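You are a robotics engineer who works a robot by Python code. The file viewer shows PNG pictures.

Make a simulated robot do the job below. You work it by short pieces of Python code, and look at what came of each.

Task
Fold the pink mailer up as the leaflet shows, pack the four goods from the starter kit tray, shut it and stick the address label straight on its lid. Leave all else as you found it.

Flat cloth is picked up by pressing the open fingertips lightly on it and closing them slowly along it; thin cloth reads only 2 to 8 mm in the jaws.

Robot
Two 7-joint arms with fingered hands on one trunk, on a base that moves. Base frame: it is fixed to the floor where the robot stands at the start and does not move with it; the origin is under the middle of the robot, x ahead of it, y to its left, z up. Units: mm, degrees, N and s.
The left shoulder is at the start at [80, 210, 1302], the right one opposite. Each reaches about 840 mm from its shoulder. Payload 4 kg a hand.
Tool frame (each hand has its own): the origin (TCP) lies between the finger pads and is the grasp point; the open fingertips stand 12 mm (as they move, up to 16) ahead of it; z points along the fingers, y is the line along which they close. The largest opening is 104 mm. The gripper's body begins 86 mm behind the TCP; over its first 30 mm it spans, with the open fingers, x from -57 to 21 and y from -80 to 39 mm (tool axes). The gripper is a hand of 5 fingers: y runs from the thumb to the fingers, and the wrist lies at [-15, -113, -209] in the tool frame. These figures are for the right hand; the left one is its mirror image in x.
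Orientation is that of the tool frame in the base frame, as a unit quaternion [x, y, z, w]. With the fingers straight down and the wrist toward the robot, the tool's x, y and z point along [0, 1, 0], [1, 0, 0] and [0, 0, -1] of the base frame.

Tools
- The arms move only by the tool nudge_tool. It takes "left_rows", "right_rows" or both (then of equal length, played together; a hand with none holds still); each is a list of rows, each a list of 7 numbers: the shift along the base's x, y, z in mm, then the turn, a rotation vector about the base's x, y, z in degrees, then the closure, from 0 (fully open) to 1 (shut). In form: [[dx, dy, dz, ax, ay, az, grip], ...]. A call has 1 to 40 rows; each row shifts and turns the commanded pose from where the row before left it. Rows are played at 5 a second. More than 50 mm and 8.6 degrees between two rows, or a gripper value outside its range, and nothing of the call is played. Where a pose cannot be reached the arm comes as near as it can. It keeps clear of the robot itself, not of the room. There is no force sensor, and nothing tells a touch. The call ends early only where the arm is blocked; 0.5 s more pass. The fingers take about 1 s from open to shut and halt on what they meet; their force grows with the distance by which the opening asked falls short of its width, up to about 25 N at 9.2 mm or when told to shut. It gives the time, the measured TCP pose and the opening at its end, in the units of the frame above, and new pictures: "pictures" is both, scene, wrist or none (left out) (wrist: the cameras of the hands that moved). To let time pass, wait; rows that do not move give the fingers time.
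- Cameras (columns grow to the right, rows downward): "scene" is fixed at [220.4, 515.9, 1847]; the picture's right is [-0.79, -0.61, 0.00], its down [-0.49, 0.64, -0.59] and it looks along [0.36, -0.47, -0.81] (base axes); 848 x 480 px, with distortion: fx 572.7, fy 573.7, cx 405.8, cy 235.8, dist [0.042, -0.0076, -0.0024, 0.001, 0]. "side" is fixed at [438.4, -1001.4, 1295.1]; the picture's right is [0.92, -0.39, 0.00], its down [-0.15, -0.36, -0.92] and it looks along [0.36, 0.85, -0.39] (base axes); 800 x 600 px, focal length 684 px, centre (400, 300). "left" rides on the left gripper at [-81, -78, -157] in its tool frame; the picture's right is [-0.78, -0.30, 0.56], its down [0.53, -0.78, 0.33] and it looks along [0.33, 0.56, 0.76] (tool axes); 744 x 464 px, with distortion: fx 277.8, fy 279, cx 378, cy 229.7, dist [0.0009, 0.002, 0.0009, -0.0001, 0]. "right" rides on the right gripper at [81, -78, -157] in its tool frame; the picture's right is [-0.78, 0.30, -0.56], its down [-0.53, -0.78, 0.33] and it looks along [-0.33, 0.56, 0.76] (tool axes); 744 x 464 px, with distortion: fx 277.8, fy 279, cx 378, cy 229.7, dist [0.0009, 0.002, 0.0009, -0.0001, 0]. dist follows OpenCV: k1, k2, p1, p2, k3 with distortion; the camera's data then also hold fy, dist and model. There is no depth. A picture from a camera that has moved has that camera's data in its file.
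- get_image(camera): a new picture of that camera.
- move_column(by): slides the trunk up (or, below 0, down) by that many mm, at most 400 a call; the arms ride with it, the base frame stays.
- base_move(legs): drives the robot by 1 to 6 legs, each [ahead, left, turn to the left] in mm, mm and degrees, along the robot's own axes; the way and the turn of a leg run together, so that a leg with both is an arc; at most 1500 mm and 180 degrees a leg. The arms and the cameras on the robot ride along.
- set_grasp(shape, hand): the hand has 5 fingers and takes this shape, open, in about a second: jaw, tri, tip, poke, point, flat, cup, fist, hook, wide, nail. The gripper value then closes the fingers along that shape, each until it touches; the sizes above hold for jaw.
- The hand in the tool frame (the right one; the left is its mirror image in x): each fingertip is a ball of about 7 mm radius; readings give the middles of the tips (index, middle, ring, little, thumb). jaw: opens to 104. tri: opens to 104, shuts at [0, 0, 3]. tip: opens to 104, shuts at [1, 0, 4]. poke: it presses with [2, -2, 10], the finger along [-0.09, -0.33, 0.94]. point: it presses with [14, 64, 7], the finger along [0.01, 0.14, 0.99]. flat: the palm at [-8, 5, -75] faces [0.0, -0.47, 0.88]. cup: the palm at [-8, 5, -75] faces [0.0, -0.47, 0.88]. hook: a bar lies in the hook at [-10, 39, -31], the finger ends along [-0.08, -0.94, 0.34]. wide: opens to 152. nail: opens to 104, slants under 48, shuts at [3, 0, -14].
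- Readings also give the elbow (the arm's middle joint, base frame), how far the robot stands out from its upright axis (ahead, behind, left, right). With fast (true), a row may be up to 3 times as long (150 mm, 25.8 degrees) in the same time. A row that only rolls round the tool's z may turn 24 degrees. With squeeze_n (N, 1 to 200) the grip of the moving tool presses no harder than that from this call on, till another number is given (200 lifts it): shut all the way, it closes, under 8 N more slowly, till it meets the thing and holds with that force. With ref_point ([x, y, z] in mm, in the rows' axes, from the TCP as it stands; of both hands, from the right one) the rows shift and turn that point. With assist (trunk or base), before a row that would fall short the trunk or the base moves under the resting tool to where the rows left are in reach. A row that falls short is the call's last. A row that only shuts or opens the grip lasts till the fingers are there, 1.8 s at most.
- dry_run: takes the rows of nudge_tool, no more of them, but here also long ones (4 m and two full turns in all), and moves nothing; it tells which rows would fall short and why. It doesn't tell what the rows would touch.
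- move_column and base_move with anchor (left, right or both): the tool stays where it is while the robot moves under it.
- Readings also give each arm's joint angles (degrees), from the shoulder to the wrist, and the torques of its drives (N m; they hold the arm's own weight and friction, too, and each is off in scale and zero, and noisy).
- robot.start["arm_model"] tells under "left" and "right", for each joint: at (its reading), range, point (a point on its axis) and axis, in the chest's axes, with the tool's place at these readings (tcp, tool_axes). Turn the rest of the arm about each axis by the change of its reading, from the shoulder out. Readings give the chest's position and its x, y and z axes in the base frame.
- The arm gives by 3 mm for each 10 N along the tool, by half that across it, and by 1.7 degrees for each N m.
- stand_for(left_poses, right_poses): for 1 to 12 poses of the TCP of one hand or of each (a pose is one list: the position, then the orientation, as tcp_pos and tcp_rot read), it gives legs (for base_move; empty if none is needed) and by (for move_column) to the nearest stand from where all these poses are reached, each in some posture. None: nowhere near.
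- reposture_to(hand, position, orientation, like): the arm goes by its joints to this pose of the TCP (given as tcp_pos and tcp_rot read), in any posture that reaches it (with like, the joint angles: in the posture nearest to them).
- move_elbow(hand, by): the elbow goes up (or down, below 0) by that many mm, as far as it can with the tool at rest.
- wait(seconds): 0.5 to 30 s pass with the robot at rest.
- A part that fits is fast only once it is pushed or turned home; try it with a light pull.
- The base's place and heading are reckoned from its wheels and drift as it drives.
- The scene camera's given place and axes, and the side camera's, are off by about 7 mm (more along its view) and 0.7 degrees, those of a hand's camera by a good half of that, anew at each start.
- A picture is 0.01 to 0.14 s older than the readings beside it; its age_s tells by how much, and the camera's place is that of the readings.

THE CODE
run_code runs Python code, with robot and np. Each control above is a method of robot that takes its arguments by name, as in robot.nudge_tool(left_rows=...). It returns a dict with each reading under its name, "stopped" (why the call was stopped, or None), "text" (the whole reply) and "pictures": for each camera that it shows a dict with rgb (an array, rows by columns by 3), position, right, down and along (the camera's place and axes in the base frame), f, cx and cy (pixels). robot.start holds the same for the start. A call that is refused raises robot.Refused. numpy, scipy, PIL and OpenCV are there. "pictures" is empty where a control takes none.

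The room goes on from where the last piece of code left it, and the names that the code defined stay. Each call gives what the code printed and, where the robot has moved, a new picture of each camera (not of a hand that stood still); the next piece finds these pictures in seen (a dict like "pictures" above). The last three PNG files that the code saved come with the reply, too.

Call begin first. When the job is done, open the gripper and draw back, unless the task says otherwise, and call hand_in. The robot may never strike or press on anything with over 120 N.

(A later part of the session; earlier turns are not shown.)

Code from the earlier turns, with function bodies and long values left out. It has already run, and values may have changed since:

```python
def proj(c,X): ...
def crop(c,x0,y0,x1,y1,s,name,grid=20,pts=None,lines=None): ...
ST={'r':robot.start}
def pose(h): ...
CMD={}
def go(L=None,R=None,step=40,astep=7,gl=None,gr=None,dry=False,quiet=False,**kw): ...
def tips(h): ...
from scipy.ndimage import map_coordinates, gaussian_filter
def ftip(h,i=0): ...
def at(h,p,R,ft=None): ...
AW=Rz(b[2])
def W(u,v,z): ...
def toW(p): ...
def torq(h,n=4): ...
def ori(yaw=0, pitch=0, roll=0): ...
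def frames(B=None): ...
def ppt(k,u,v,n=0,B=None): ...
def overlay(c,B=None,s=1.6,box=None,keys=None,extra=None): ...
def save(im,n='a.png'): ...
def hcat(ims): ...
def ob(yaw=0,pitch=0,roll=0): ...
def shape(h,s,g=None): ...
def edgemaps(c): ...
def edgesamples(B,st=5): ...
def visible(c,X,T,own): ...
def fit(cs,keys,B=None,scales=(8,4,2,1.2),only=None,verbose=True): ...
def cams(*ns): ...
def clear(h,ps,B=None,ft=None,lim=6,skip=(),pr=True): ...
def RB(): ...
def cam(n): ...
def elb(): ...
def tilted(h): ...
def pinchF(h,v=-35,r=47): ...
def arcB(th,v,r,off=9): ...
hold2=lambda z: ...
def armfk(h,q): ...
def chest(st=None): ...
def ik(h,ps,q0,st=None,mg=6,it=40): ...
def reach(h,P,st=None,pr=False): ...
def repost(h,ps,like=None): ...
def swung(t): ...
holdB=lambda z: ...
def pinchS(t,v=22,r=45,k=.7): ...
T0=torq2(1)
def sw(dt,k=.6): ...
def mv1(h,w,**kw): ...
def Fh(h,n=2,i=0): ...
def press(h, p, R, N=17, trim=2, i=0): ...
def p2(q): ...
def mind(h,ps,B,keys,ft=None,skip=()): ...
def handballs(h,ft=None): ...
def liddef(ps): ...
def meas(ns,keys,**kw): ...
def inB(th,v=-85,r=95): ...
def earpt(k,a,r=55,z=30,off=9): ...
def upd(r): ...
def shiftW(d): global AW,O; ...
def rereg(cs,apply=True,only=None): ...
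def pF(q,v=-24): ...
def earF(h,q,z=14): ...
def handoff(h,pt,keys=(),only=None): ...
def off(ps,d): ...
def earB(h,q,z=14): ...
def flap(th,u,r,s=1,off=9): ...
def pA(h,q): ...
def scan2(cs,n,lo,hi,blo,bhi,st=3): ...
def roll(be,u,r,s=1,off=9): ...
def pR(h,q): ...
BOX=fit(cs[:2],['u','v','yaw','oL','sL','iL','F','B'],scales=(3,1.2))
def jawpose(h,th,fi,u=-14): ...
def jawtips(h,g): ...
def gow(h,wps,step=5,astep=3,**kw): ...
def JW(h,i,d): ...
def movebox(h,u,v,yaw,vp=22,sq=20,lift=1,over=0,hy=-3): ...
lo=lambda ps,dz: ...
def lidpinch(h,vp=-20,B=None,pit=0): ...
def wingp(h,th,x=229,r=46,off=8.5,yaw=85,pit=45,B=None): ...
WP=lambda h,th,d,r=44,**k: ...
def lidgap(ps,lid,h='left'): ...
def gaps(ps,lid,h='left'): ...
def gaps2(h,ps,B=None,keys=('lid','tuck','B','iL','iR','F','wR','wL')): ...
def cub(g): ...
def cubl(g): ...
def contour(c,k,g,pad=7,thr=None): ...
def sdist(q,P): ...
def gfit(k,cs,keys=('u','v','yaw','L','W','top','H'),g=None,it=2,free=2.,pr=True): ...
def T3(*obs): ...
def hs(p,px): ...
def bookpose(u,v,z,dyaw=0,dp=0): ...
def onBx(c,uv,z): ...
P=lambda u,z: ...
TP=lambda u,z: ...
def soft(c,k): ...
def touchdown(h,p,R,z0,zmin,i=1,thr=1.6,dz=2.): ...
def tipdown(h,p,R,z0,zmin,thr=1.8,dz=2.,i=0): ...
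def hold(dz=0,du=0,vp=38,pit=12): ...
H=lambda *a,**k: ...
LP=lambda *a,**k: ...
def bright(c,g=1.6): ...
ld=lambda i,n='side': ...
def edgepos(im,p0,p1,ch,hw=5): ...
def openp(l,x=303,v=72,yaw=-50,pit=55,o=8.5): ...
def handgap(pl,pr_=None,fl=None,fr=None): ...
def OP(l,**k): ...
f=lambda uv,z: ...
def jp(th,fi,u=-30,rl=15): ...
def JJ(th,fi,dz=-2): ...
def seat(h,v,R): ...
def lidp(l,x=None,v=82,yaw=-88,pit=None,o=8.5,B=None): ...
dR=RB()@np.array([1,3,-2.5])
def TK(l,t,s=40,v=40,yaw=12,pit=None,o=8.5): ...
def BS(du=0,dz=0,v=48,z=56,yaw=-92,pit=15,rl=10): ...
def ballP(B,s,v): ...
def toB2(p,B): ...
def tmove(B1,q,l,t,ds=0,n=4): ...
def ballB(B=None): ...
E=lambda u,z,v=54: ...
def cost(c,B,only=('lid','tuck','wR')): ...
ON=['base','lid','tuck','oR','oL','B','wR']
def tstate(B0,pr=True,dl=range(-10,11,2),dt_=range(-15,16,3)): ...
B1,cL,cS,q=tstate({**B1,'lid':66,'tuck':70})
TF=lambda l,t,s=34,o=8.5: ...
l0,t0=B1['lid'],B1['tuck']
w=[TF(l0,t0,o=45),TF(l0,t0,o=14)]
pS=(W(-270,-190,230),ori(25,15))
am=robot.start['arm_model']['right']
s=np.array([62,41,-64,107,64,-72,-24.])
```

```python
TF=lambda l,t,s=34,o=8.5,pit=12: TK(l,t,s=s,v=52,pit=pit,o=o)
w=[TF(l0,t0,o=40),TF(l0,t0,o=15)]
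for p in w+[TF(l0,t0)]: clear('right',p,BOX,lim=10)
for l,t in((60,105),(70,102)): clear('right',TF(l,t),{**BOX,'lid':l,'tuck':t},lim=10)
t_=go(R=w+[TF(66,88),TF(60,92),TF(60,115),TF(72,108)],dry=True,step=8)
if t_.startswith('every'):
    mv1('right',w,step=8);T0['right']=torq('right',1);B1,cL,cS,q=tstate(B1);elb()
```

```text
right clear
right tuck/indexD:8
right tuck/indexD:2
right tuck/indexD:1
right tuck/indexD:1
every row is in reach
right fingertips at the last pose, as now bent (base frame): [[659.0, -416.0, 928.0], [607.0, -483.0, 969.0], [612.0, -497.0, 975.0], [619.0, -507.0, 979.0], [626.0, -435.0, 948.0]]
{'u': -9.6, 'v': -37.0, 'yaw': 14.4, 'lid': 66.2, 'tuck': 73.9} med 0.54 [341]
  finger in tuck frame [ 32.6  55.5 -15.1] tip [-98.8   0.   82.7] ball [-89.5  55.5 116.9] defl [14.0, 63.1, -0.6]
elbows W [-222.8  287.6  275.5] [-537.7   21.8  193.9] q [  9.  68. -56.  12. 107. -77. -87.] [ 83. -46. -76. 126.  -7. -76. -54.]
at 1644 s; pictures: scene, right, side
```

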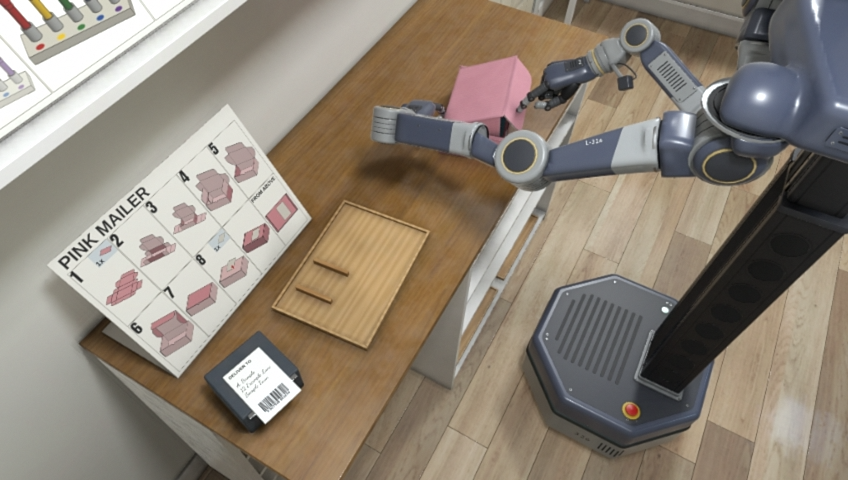

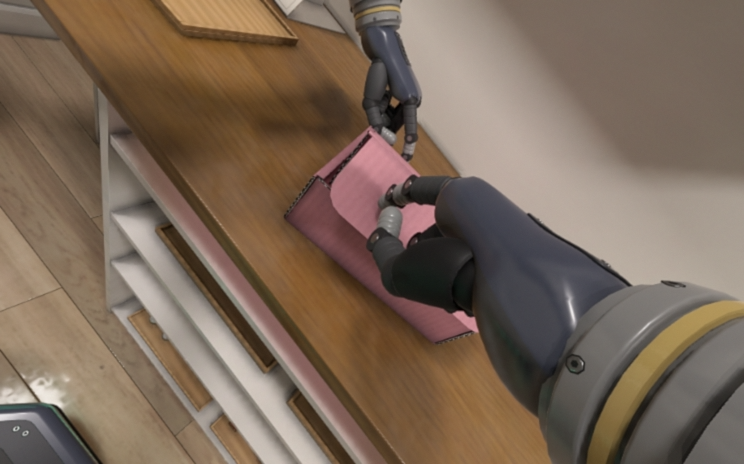

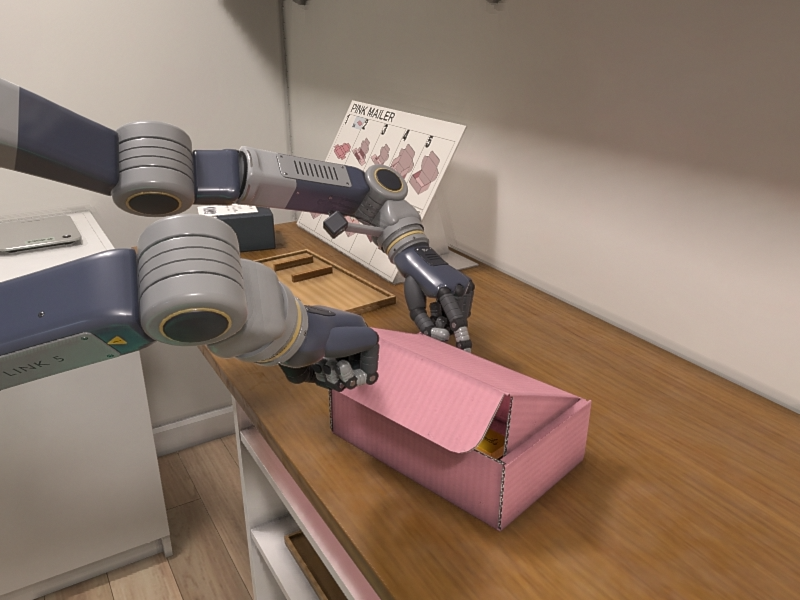

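```python
Rt,_=frames(B1)['tuck'];p,R=CMD['right']
mv1('right',[(p+Rt@np.array([4.5,0,0]),R),(p+Rt@np.array([4.5,0,7]),R)],step=3)
q=np.array([37,55,-8.])
def tmove(B1,q,l,t,ds=0,n=4,du=0):
    P0=ballP(B1,q[0],q[1]);p,R=CMD['right'];w=[]
    for a in np.linspace(0,1,n+1)[1:]:
        Bx={**B1,'lid':B1['lid']+(l-B1['lid'])*a,'tuck':B1['tuck']+(t-B1['tuck'])*a};w.append((p+ballP(Bx,q[0]+ds*a,q[1])-P0+RB()@np.array([du*a,0,0]),R))
    mv1('right',w,step=2.5);return {**B1,'lid':l,'tuck':t}
Bx=tmove(B1,q,66,86,du=5);B1,cL,cS,q=tstate(Bx);print(Fh('right',1))
save(overlay(bright(cS),B1,s=3,box=(290,270,620,540),keys=['lid','tuck','wR']),'a.png')
```

```text
{'u': -7.6, 'v': -36.6, 'yaw': 14.0, 'lid': 76.6, 'tuck': 68.8} med 0.50 [326]
  finger in tuck frame [ 13.1  53.2 -11.2] tip [-102.6   -0.    54.5] ball [-82.   53.2 103. ] defl [13.9, 61.1, -0.5]
[ 4.2  0.8 -0.8]
at 1648 s; pictures: scene, right, left, side, a.png
```

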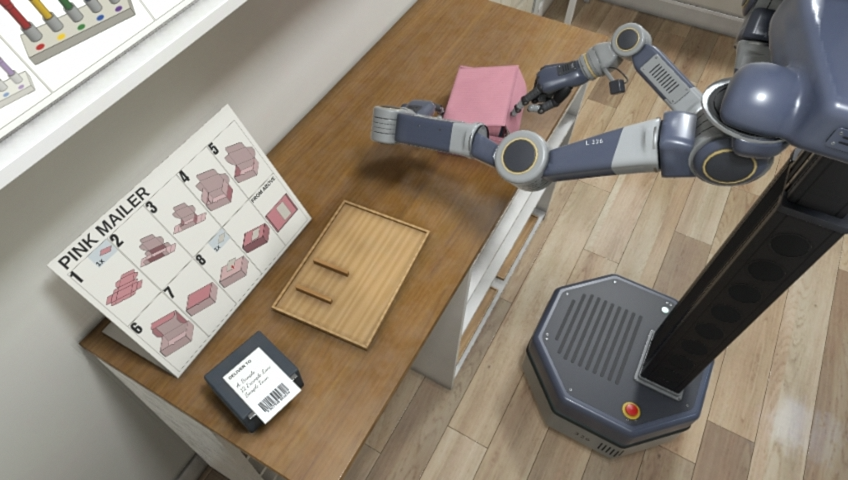

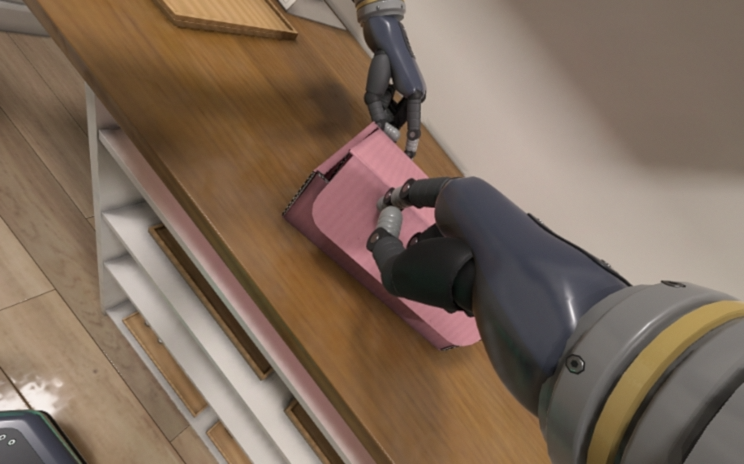

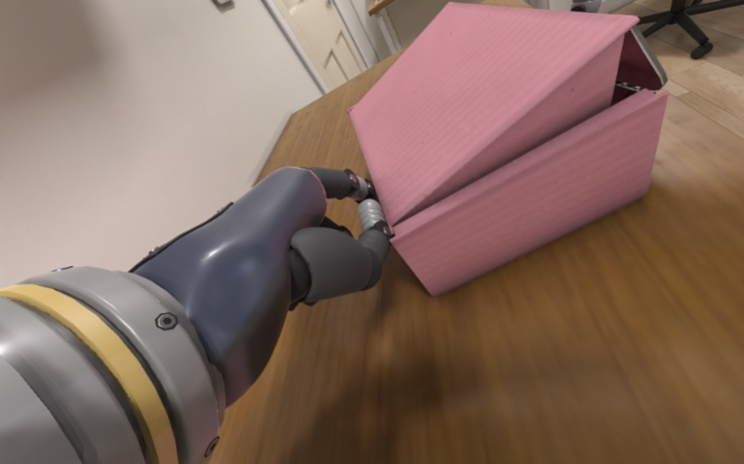

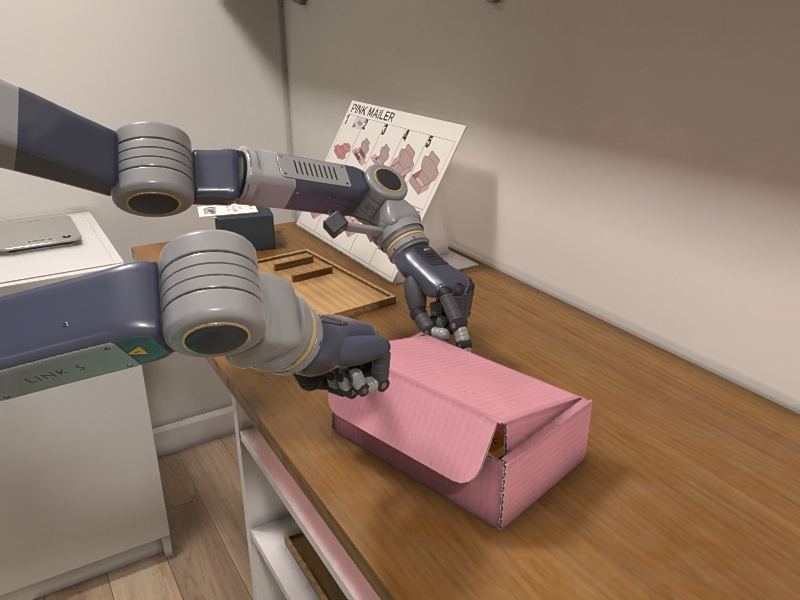

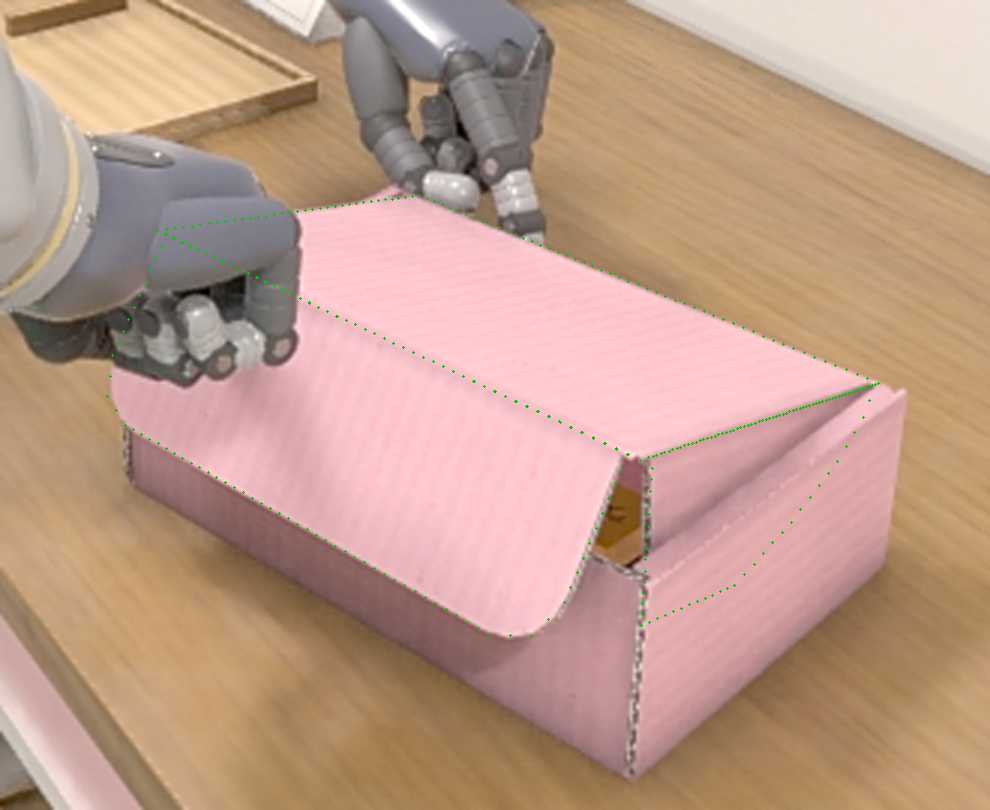

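```python
p,R=CMD['right']
mv1('right',[(p+RB()@np.array([-15,0,15]),R),(p+RB()@np.array([-45,-10,65]),R)],step=6)
shape('right','jaw')
B1,cL,cS,q=tstate({**B1,'lid':72,'tuck':69});BOX.update({k:B1[k] for k in('u','v','yaw','lid','tuck')})
TH=ftip('right',4);print(TH)
X,r_,nm=handballs('right');print([(n,x.round().tolist(),rr) for n,x,rr in zip(nm,X,r_) if n.startswith('thumb')])
TH2=TH+np.array([0,1,3.5])
def TT(l,t,s=36,o=9,pit=12,v=55,yaw=5): return at('right',ppt('tuck',287+s,v,-o,B={**BOX,'lid':l,'tuck':t})+dR,ob(yaw,pit),TH2)
l0,t0=B1['lid'],B1['tuck']
for pit in (5,15):
  for l,t in((l0,t0),(70,86),(60,95),(59,107),(70,102)): print(pit,l,t,clear('right',TT(l,t,pit=pit),{**BOX,'lid':l,'tuck':t},lim=16,pr=False),handgap(CMD['left'],TT(l,t,pit=pit)))
```

```text
right jaw 103.3 [[6.0, 59.2, 3.2], [-11.4, 59.1, 4.0], [-28.2, 58.8, 0.8], [-42.9, 57.2, -19.5], [-0.6, -59.1, 1.6]]
{'u': -10.4, 'v': -37.6, 'yaw': 15.0, 'lid': 73.9, 'tuck': 65.8} med 0.54 [350]
  finger in tuck frame [ -0.5  37.8 -77.4] tip [-105.9    0.    65.2] ball [-121.5   37.8  165.2] defl [6.0, 59.2, 3.2]
[ -0.6 -59.1   1.6]
[('thumbP', [6.0, -25.0, -85.0], np.float64(14.0)), ('thumbP', [6.0, -31.0, -77.0], np.float64(13.25)), ('thumbP', [6.0, -37.0, -69.0], np.float64(12.5)), ('thumbP', [6.0, -42.0, -62.0], np.float64(11.75)), ('thumbP', [6.0, -48.0, -54.0], np.float64(11.0)), ('thumbM', [6.0, -48.0, -54.0], np.float64(9.0)), ('thumbM', [5.0, -52.0, -42.0], np.float64(8.833333333333334)), ('thumbM', [4.0, -55.0, -30.0], np.float64(8.666666666666666)), ('thumbM', [3.0, -59.0, -18.0], np.float64(8.5)), ('thumbD', [3.0, -59.0, -18.0], np.float64(8.0)), ('thumbD', [2.0, -59.0, -12.0], np.float64(7.666666666666667)), ('thumbD', [1.0, -59.0, -5.0], np.float64(7.333333333333333)), ('thumbD', [-1.0, -59.0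, 2.0], np.float64(7.0))]
5 73.85730068566849 65.76319063387108 lid/middleD:5 lid/indexD:5 lid/ringD:8 tuck/thumbD:1 indexM-middleD 55
5 70 86 lid/middleD:6 lid/indexD:6 lid/ringD:9 lid/thumbM:14 tuck/thumbD:1 indexM-middleD 46
5 60 95 lid/thumbM:15 tuck/thumbD:1 indexP-middleD 44
5 59 107 lid/thumbM:9 tuck/thumbD:1 indexP-indexD 37
5 70 102 F/thumbD:9 lid/middleD:4 lid/indexD:5 lid/thumbM:5 lid/ringD:8 tuck/thumbD:1 indexM-middleD 36
15 73.85730068566849 65.76319063387108 tuck/thumbD:1 indexM-middleD 65
15 70 86 tuck/thumbD:1 indexP-middleD 56
15 60 95 tuck/thumbD:1 indexP-indexD 56
15 59 107 lid/thumbM:15 tuck/thumbD:1 indexP-indexD 49
15 70 102 F/thumbD:9 lid/thumbM:11 tuck/thumbD:1 indexM-middleD 46
at 1653 s; pictures: scene, right, side
```

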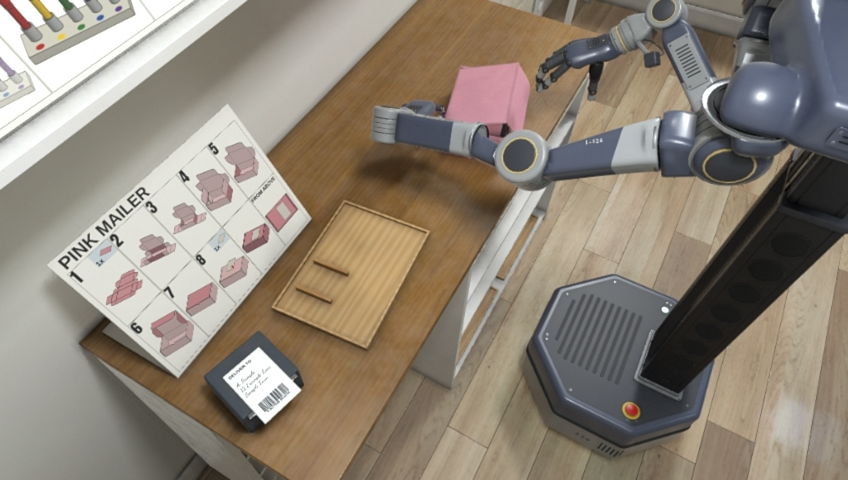

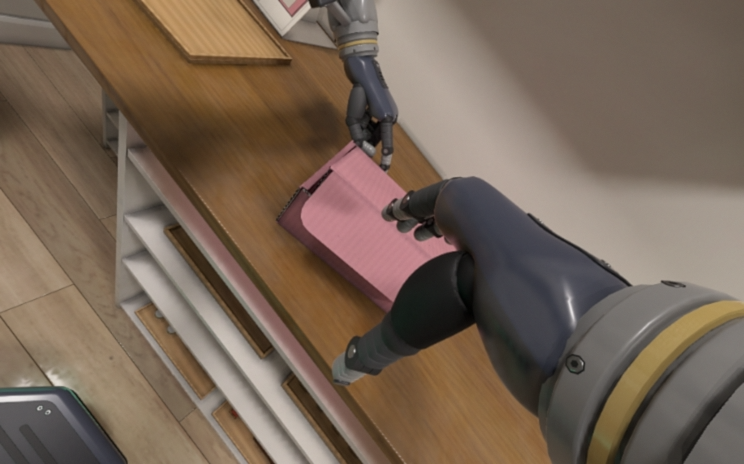

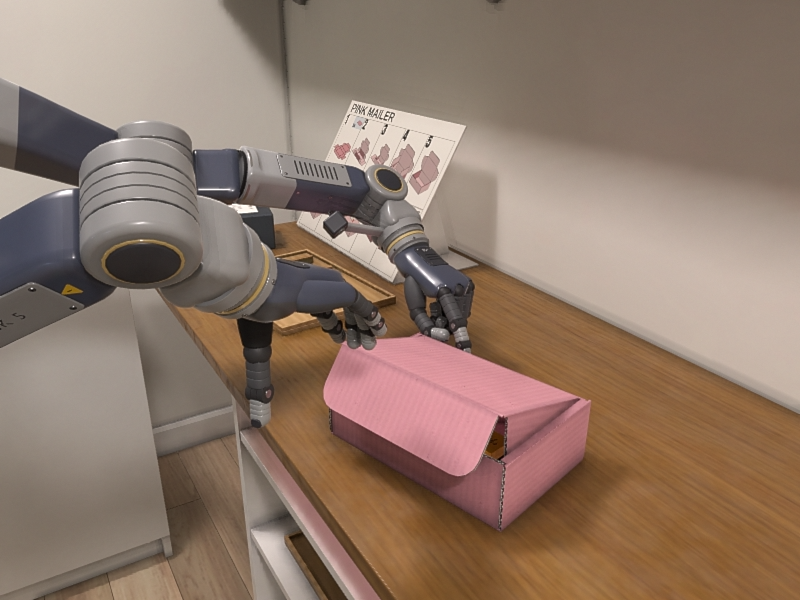

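```python
def ballW(): return tips('right')[4]+pose('right')[1]@np.array([0,0,3.5])-dR
def tstate(B0,pr=True,dl=range(-10,11,2),dt_=range(-15,16,3)):
    cL,cS=cams('left','side');Bb=fit([cS],['u','v','yaw'],B=B0,scales=(4,2,1.2),verbose=False,only=['base','oR','F'])
    l,t=min(((Bb['lid']+a,Bb['tuck']+b) for a in dl for b in dt_),key=lambda x:cost(cS,{**Bb,'lid':x[0],'tuck':x[1]}))
    B1=fit([cS],['u','v','yaw','lid','tuck'],B={**Bb,'lid':l,'tuck':t},scales=(2,1.2),verbose=pr,only=ON)
    R,t=frames(B1)['tuck'];q=(ballW()-t)@R-[287,0,0]
    if pr: print('  thumb in tuck frame',q.round(1),'tip',toB2(ppt('tuck',351.6,0,B=B1),B1).round(1),'ball',toB2(ballW(),B1).round(1),'defl',ST['r']['right_fingertips'][4])
    return B1,cL,cS,q
w=[TT(l0,t0,s=38,o=45,pit=10),TT(l0,t0,s=38,o=15,pit=10)]
t_=go(R=w+[TT(72,86,pit=10),TT(60,95,pit=10),TT(59,115,pit=10),TT(72,108,pit=10)],dry=True,step=8)
assert t_.startswith('every')
mv1('right',w,step=8);T0['right']=torq('right',1);B1,cL,cS,q=tstate(B1);elb()
Rt,_=frames(B1)['tuck'];p,R=CMD['right']
mv1('right',[(p+Rt@np.array([38-q[0],0,-9-q[2]]),R)],step=3);q=np.array([38,q[1],-9.])
Bx=tmove(B1,q,72.5,80,du=5);B1,cL,cS,q=tstate(Bx);print(Fh('right',1,4))
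save(overlay(bright(cS),B1,s=3,box=(290,270,620,540),keys=['lid','tuck','wR']),'a.png')
```

```text
every row is in reach
right fingertips at the last pose, as now bent (base frame): [[755.0, -354.0, 945.0], [763.0, -369.0, 944.0], [771.0, -384.0, 947.0], [773.0, -400.0, 967.0], [655.0, -416.0, 925.0]]
{'u': -10.5, 'v': -37.6, 'yaw': 15.0, 'lid': 73.8, 'tuck': 67.0} med 0.50 [345]
  thumb in tuck frame [ 35.8  55.5 -14.5] tip [-104.9    0.    64.6] ball [-97.5  55.5  96. ] defl [-0.6, -59.1, 1.6]
elbows W [-223.5  286.   276.4] [-476.2   38.7  207.7] q [  9.  68. -56.  13. 107. -77. -87.] [ 99. -51. -98. 104. -25. -66. -37.]
{'u': -8.4, 'v': -37.0, 'yaw': 14.5, 'lid': 73.7, 'tuck': 71.7} med 0.50 [351]
  thumb in tuck frame [35.3 57.4 -6.1] tip [-100.7    0.    61.6] ball [-88.7  57.4  89. ] defl [0.3, -59.8, 0.9]
[ 2.1  0.8 -0. ]
at 1663 s; pictures: scene, right, left, side, a.png
```

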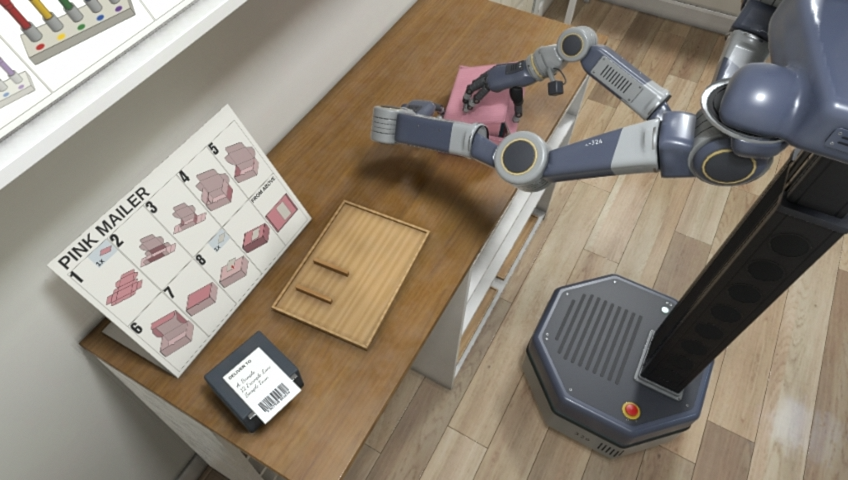

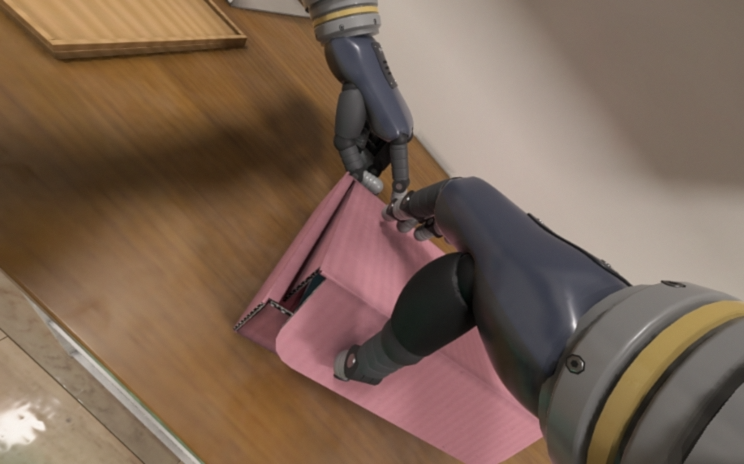

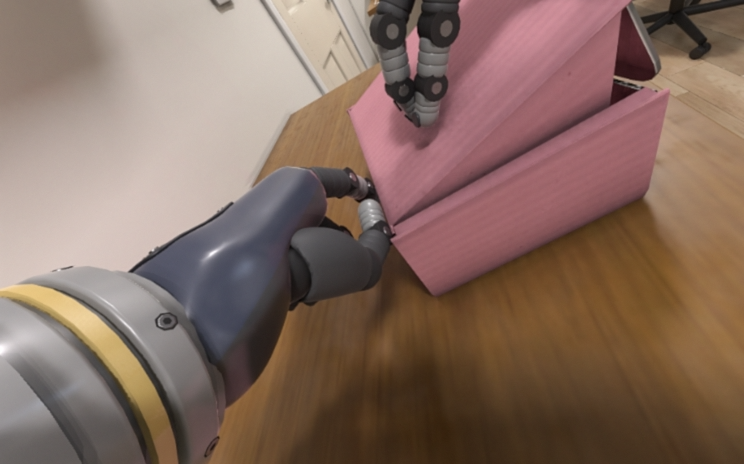

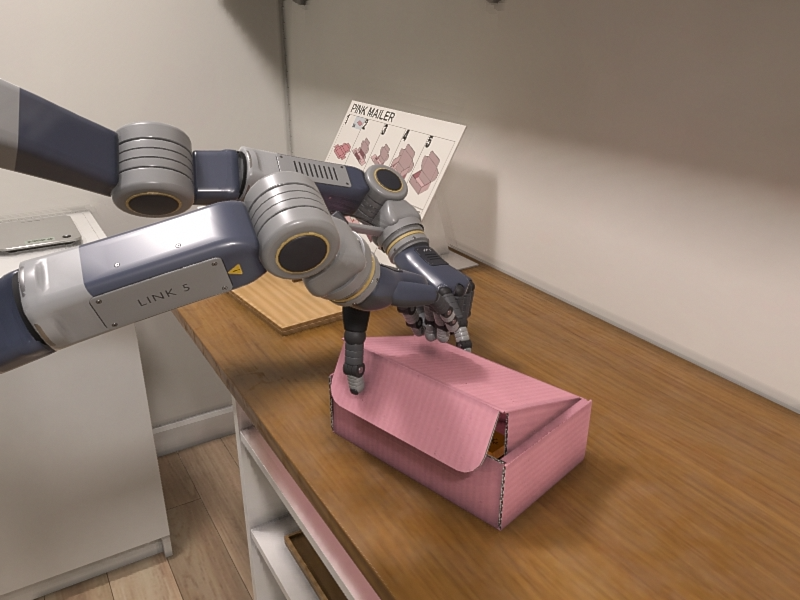

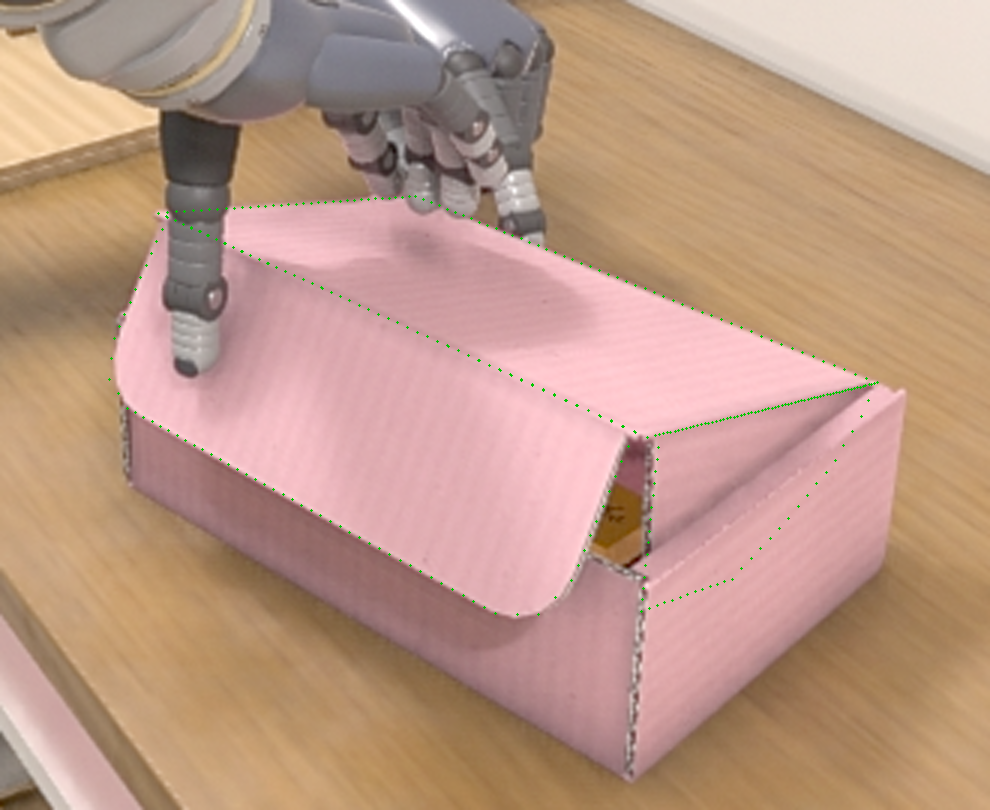

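```python
ims=[]
for l,t,du in ((73,83,2),(68,90,1),(62,95,0)):
    Bx=tmove(B1,q,l,t,du=du);B1,cL,cS,q=tstate(Bx);print(Fh('right',1,4))
    ims.append(overlay(bright(cS),B1,s=1.6,box=(310,280,600,540),keys=['lid','tuck']))
    if q[0]<25: break
save(hcat(ims),'a.png')
```

```text
{'u': -7.8, 'v': -37.0, 'yaw': 14.3, 'lid': 72.5, 'tuck': 83.4} med 0.41 [361]
  thumb in tuck frame [34.3 56.4 -4.1] tip [-89.5  -0.   58.5] ball [-80.6  56.4  87.7] defl [0.8, -58.5, 0.6]
[2.7 0.4 0.2]
{'u': -7.0, 'v': -36.3, 'yaw': 14.0, 'lid': 69.6, 'tuck': 84.4} med 0.52 [363]
  thumb in tuck frame [31.3 55.2 -2.7] tip [-89.1  -0.   66.2] ball [-76.5  55.2  97.1] defl [0.3, -57.3, 0.2]
[ 4.   0.9 -0.4]
{'u': -6.8, 'v': -36.5, 'yaw': 14.2, 'lid': 62.0, 'tuck': 99.5} med 0.33 [367]
  thumb in tuck frame [33.  56.5 -5.3] tip [-73.3  -0.   80.2] ball [-67.9  56.5 111.8] defl [0.2, -59.7, 0.7]
[ 3.8  1.5 -0.1]
at 1678 s; pictures: scene, right, side, a.png
```

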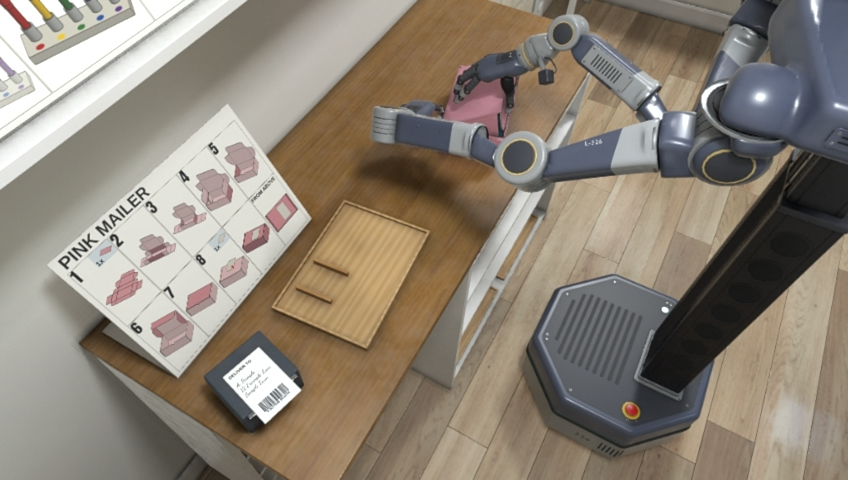

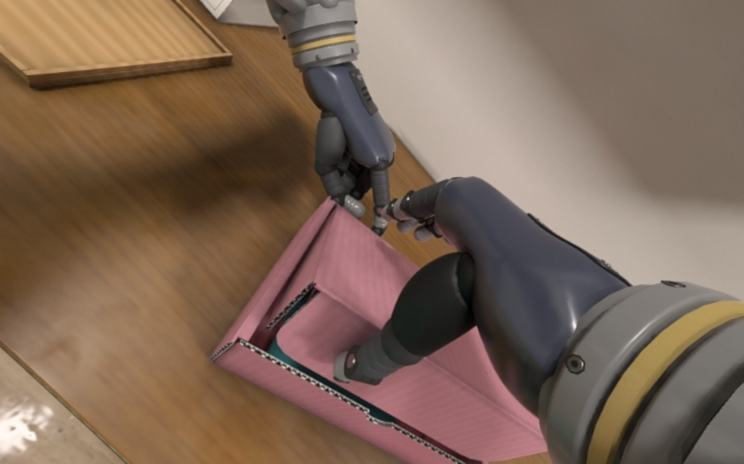

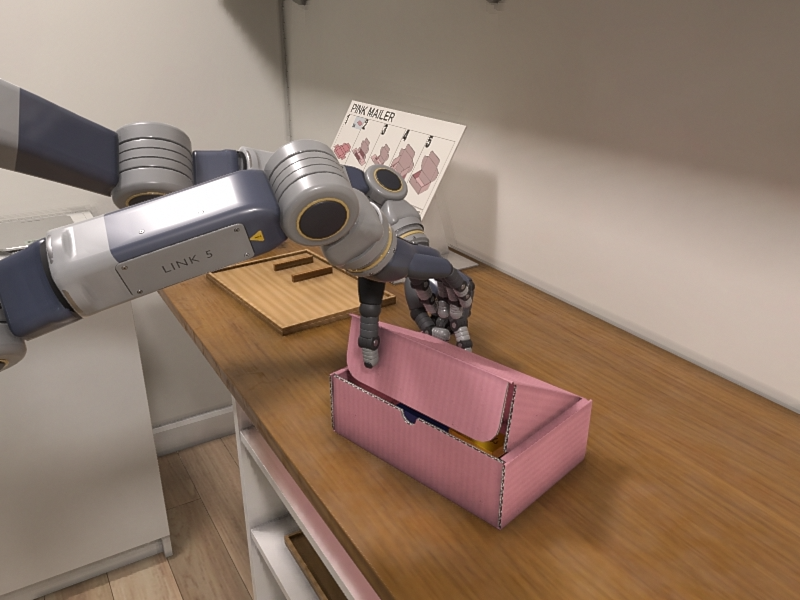

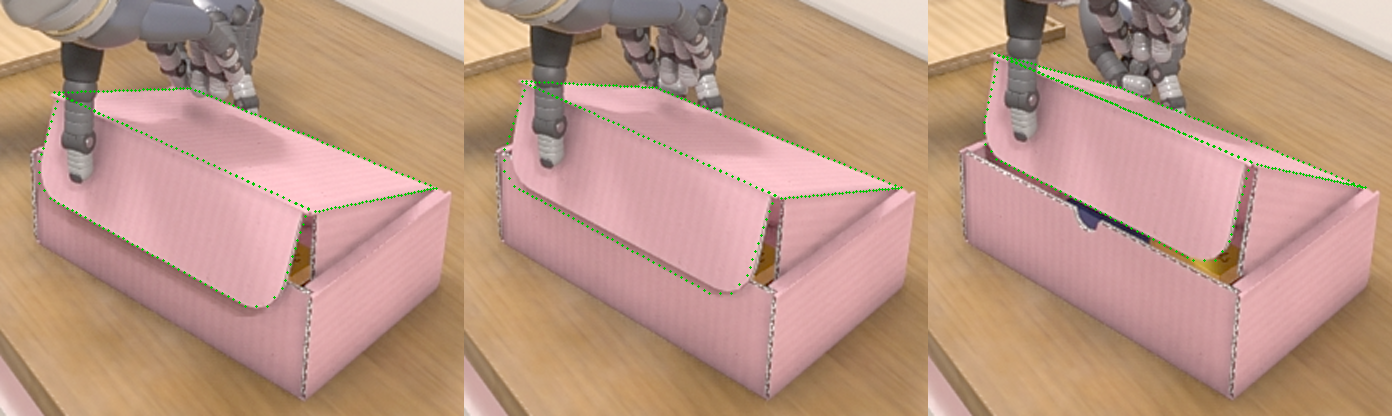

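```python
cR=cam('right')
def rfit(B0):
    cR=cam('right');Bb=fit([cR],['u','v','yaw','z','F'],B={**B0,'v':B0['v']+6,'z':-3},scales=(6,3,1.2),only=['base','F','oL','sL'],verbose=False)
    BR=fit([cR],['u','v','yaw','z','F','lid','tuck'],B=Bb,scales=(5,2.5,1.2))
    print('  tip',toB2(ppt('tuck',351.6,0,B=BR),BR).round(1),'wall top',toB2(ppt('F',-144.4,0,B=BR),BR).round(1));return cR,BR
cR,BR=rfit(B1)
save(overlay(bright(cR),BR,s=3.6,box=(200,190,480,464),keys=['F','tuck','lid','wL','oL']),'a.png');crop(bright(cR),200,260,360,420,6,'b.png')
```

```text
{'u': -4.4, 'v': -27.5, 'yaw': 15.0, 'z': -0.4, 'F': 90.5, 'lid': 62.5, 'tuck': 99.0} med 0.81 [422]
  tip [-73.9  -0.   77.7] wall top [-71.9  -0.   71.5]
at 1680 s; pictures: a.png, b.png
```

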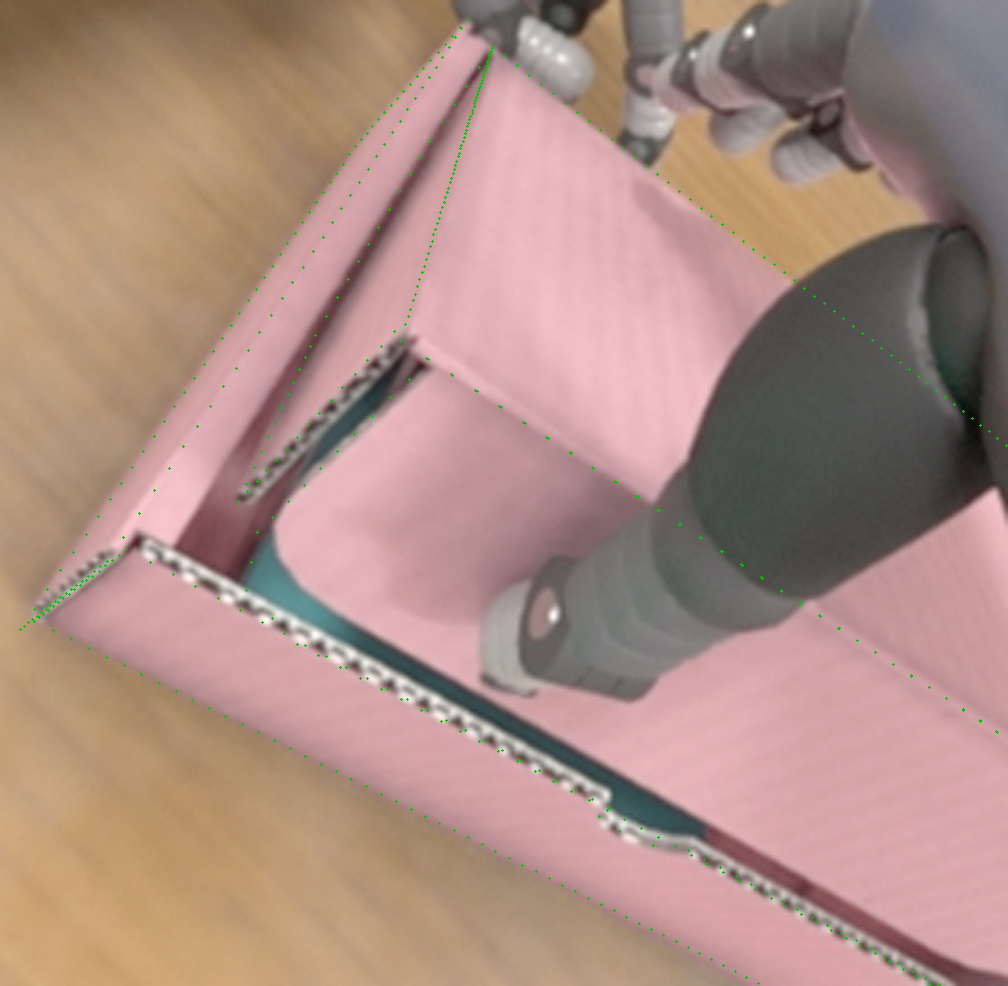

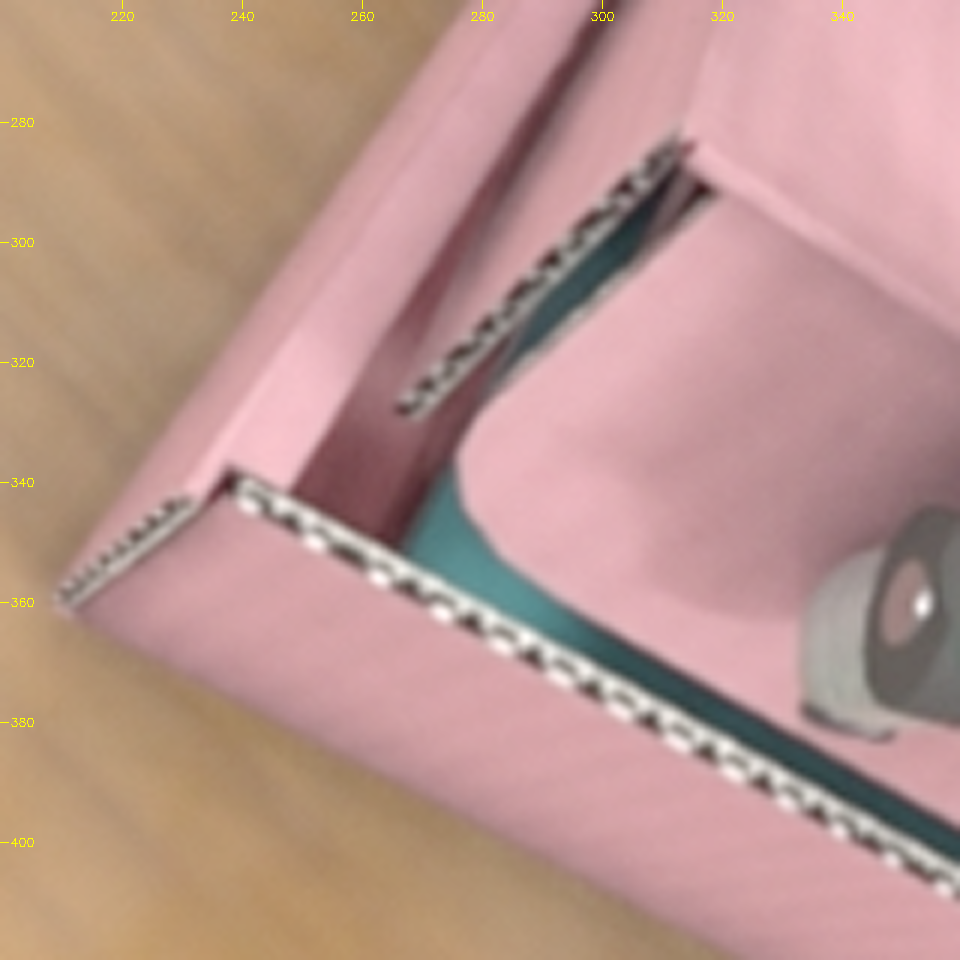

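```python
Bx=tmove(B1,q,62,101.5,n=1)
Bx=tmove(Bx,q,66.5,101.5);B1,cL,cS,q=tstate(Bx);print(Fh('right',1,4))
cR=cam('right');crop(bright(cR),200,260,400,440,5,'b.png');crop(bright(cS),320,310,560,480,4,'a.png')
```

```text
{'u': -6.9, 'v': -35.9, 'yaw': 14.1, 'lid': 66.3, 'tuck': 107.2} med 0.48 [368]
  thumb in tuck frame [32.5 55.2 -7.9] tip [-65.    0.   67.6] ball [-68.8  55.2 100.5] defl [-0.5, -58.5, 1.1]
[ 3.3  0.9 -0.2]
at 1687 s; pictures: scene, right, side, b.png, a.png
```

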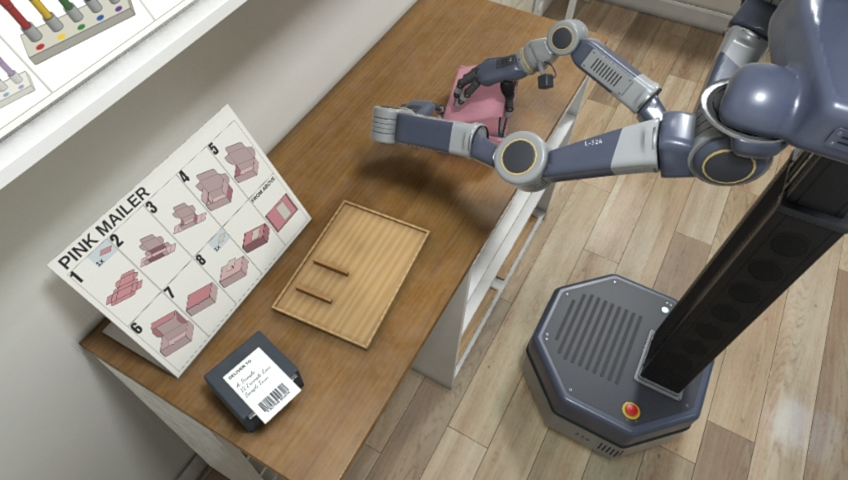

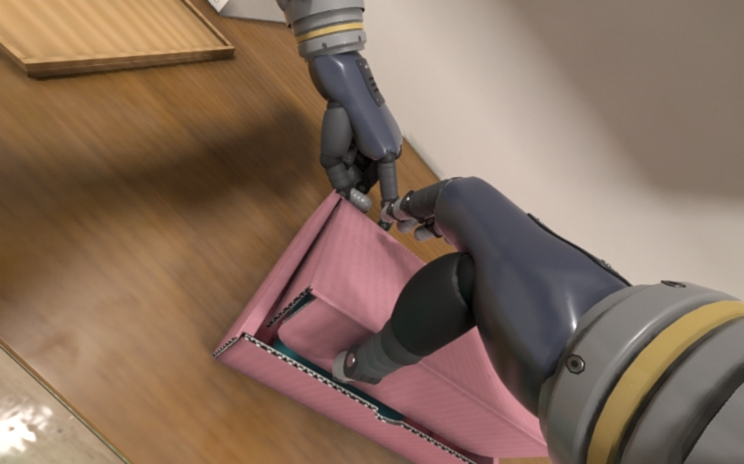

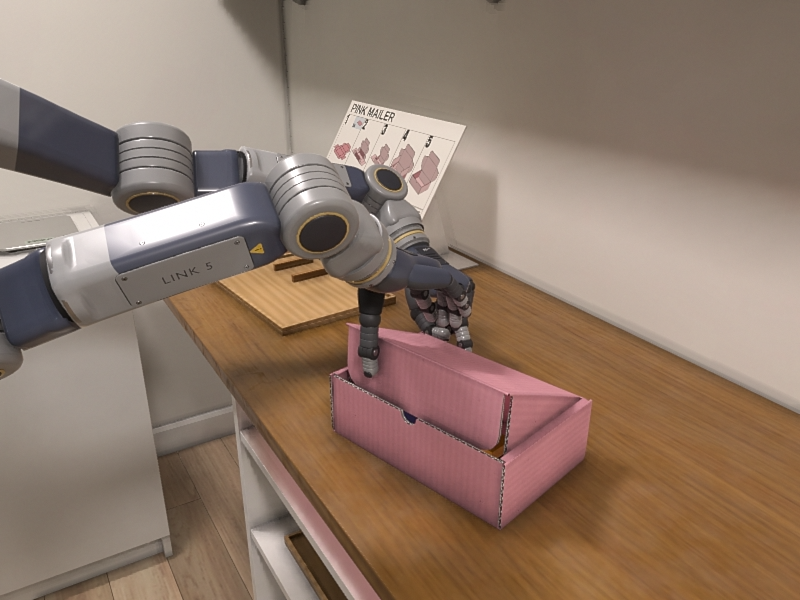

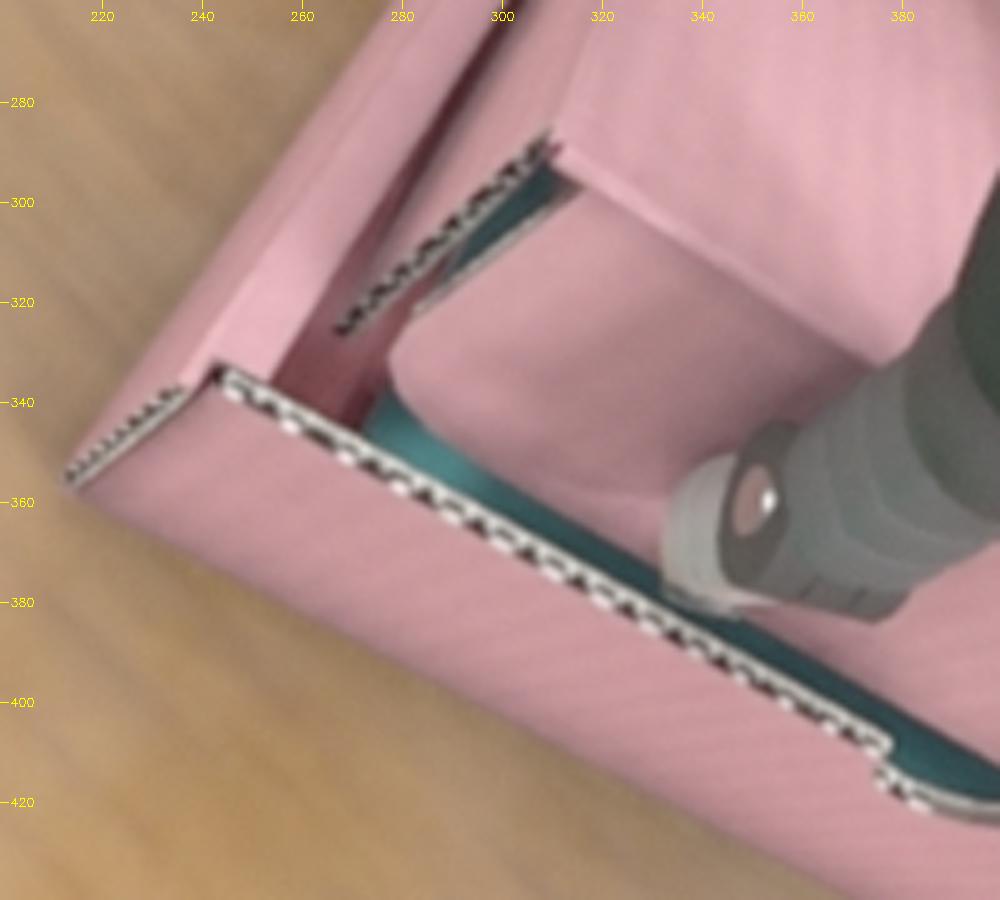

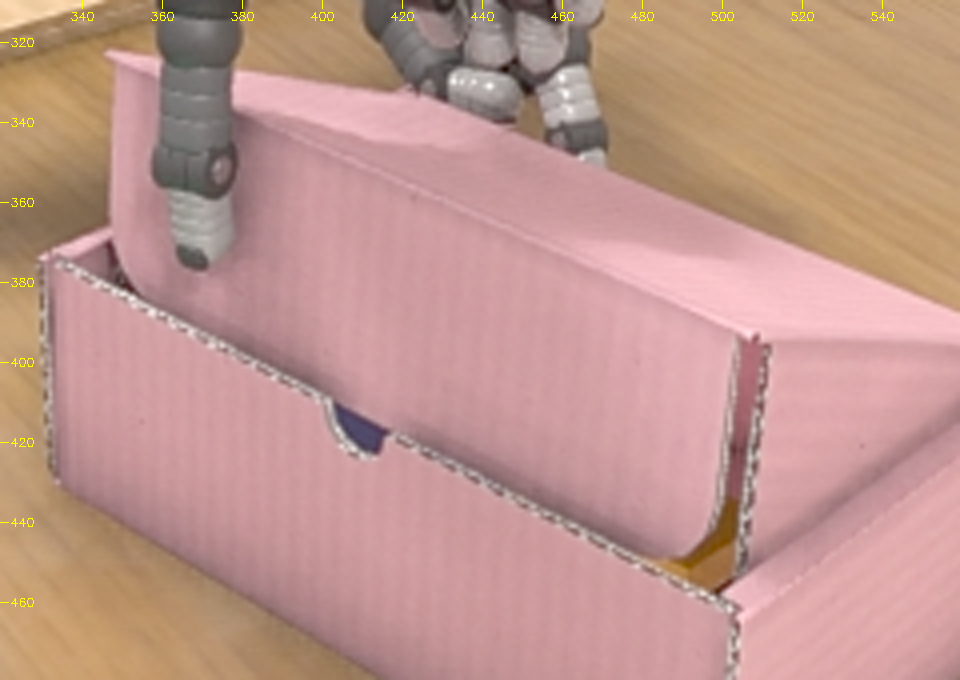

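```python
Bx=tmove(B1,q,72,103.5);B1,cL,cS,q=tstate(Bx);print(Fh('right',1,4))
p,R=CMD['right']
mv1('right',[(p+RB()@np.array([-14,0,2]),R)],step=2)
mv1('right',[(p+RB()@np.array([-25,0,45]),R)],step=8)
B1,cL,cS,q=tstate(B1)
cR=cam('right');crop(bright(cR),220,160,520,440,3.3,'b.png');crop(bright(cS),320,310,600,535,3.6,'a.png')
```

```text
{'u': -7.0, 'v': -36.0, 'yaw': 14.1, 'lid': 72.3, 'tuck': 117.6} med 0.48 [367]
  thumb in tuck frame [ 27.9  55.4 -15.4] tip [-51.9  -0.   53.8] ball [-73.   55.4  87.6] defl [-0.5, -58.5, 1.1]
[1.9 0.8 0.7]
{'u': -9.8, 'v': -36.2, 'yaw': 14.2, 'lid': 72.3, 'tuck': 116.1} med 0.56 [335]
  thumb in tuck frame [-16.2  54.4 -31.9] tip [-53.6   0.   53.7] ball [-96.   54.4 129.5] defl [-0.5, -59.6, 1.6]
at 1698 s; pictures: scene, right, left, side, b.png, a.png
```

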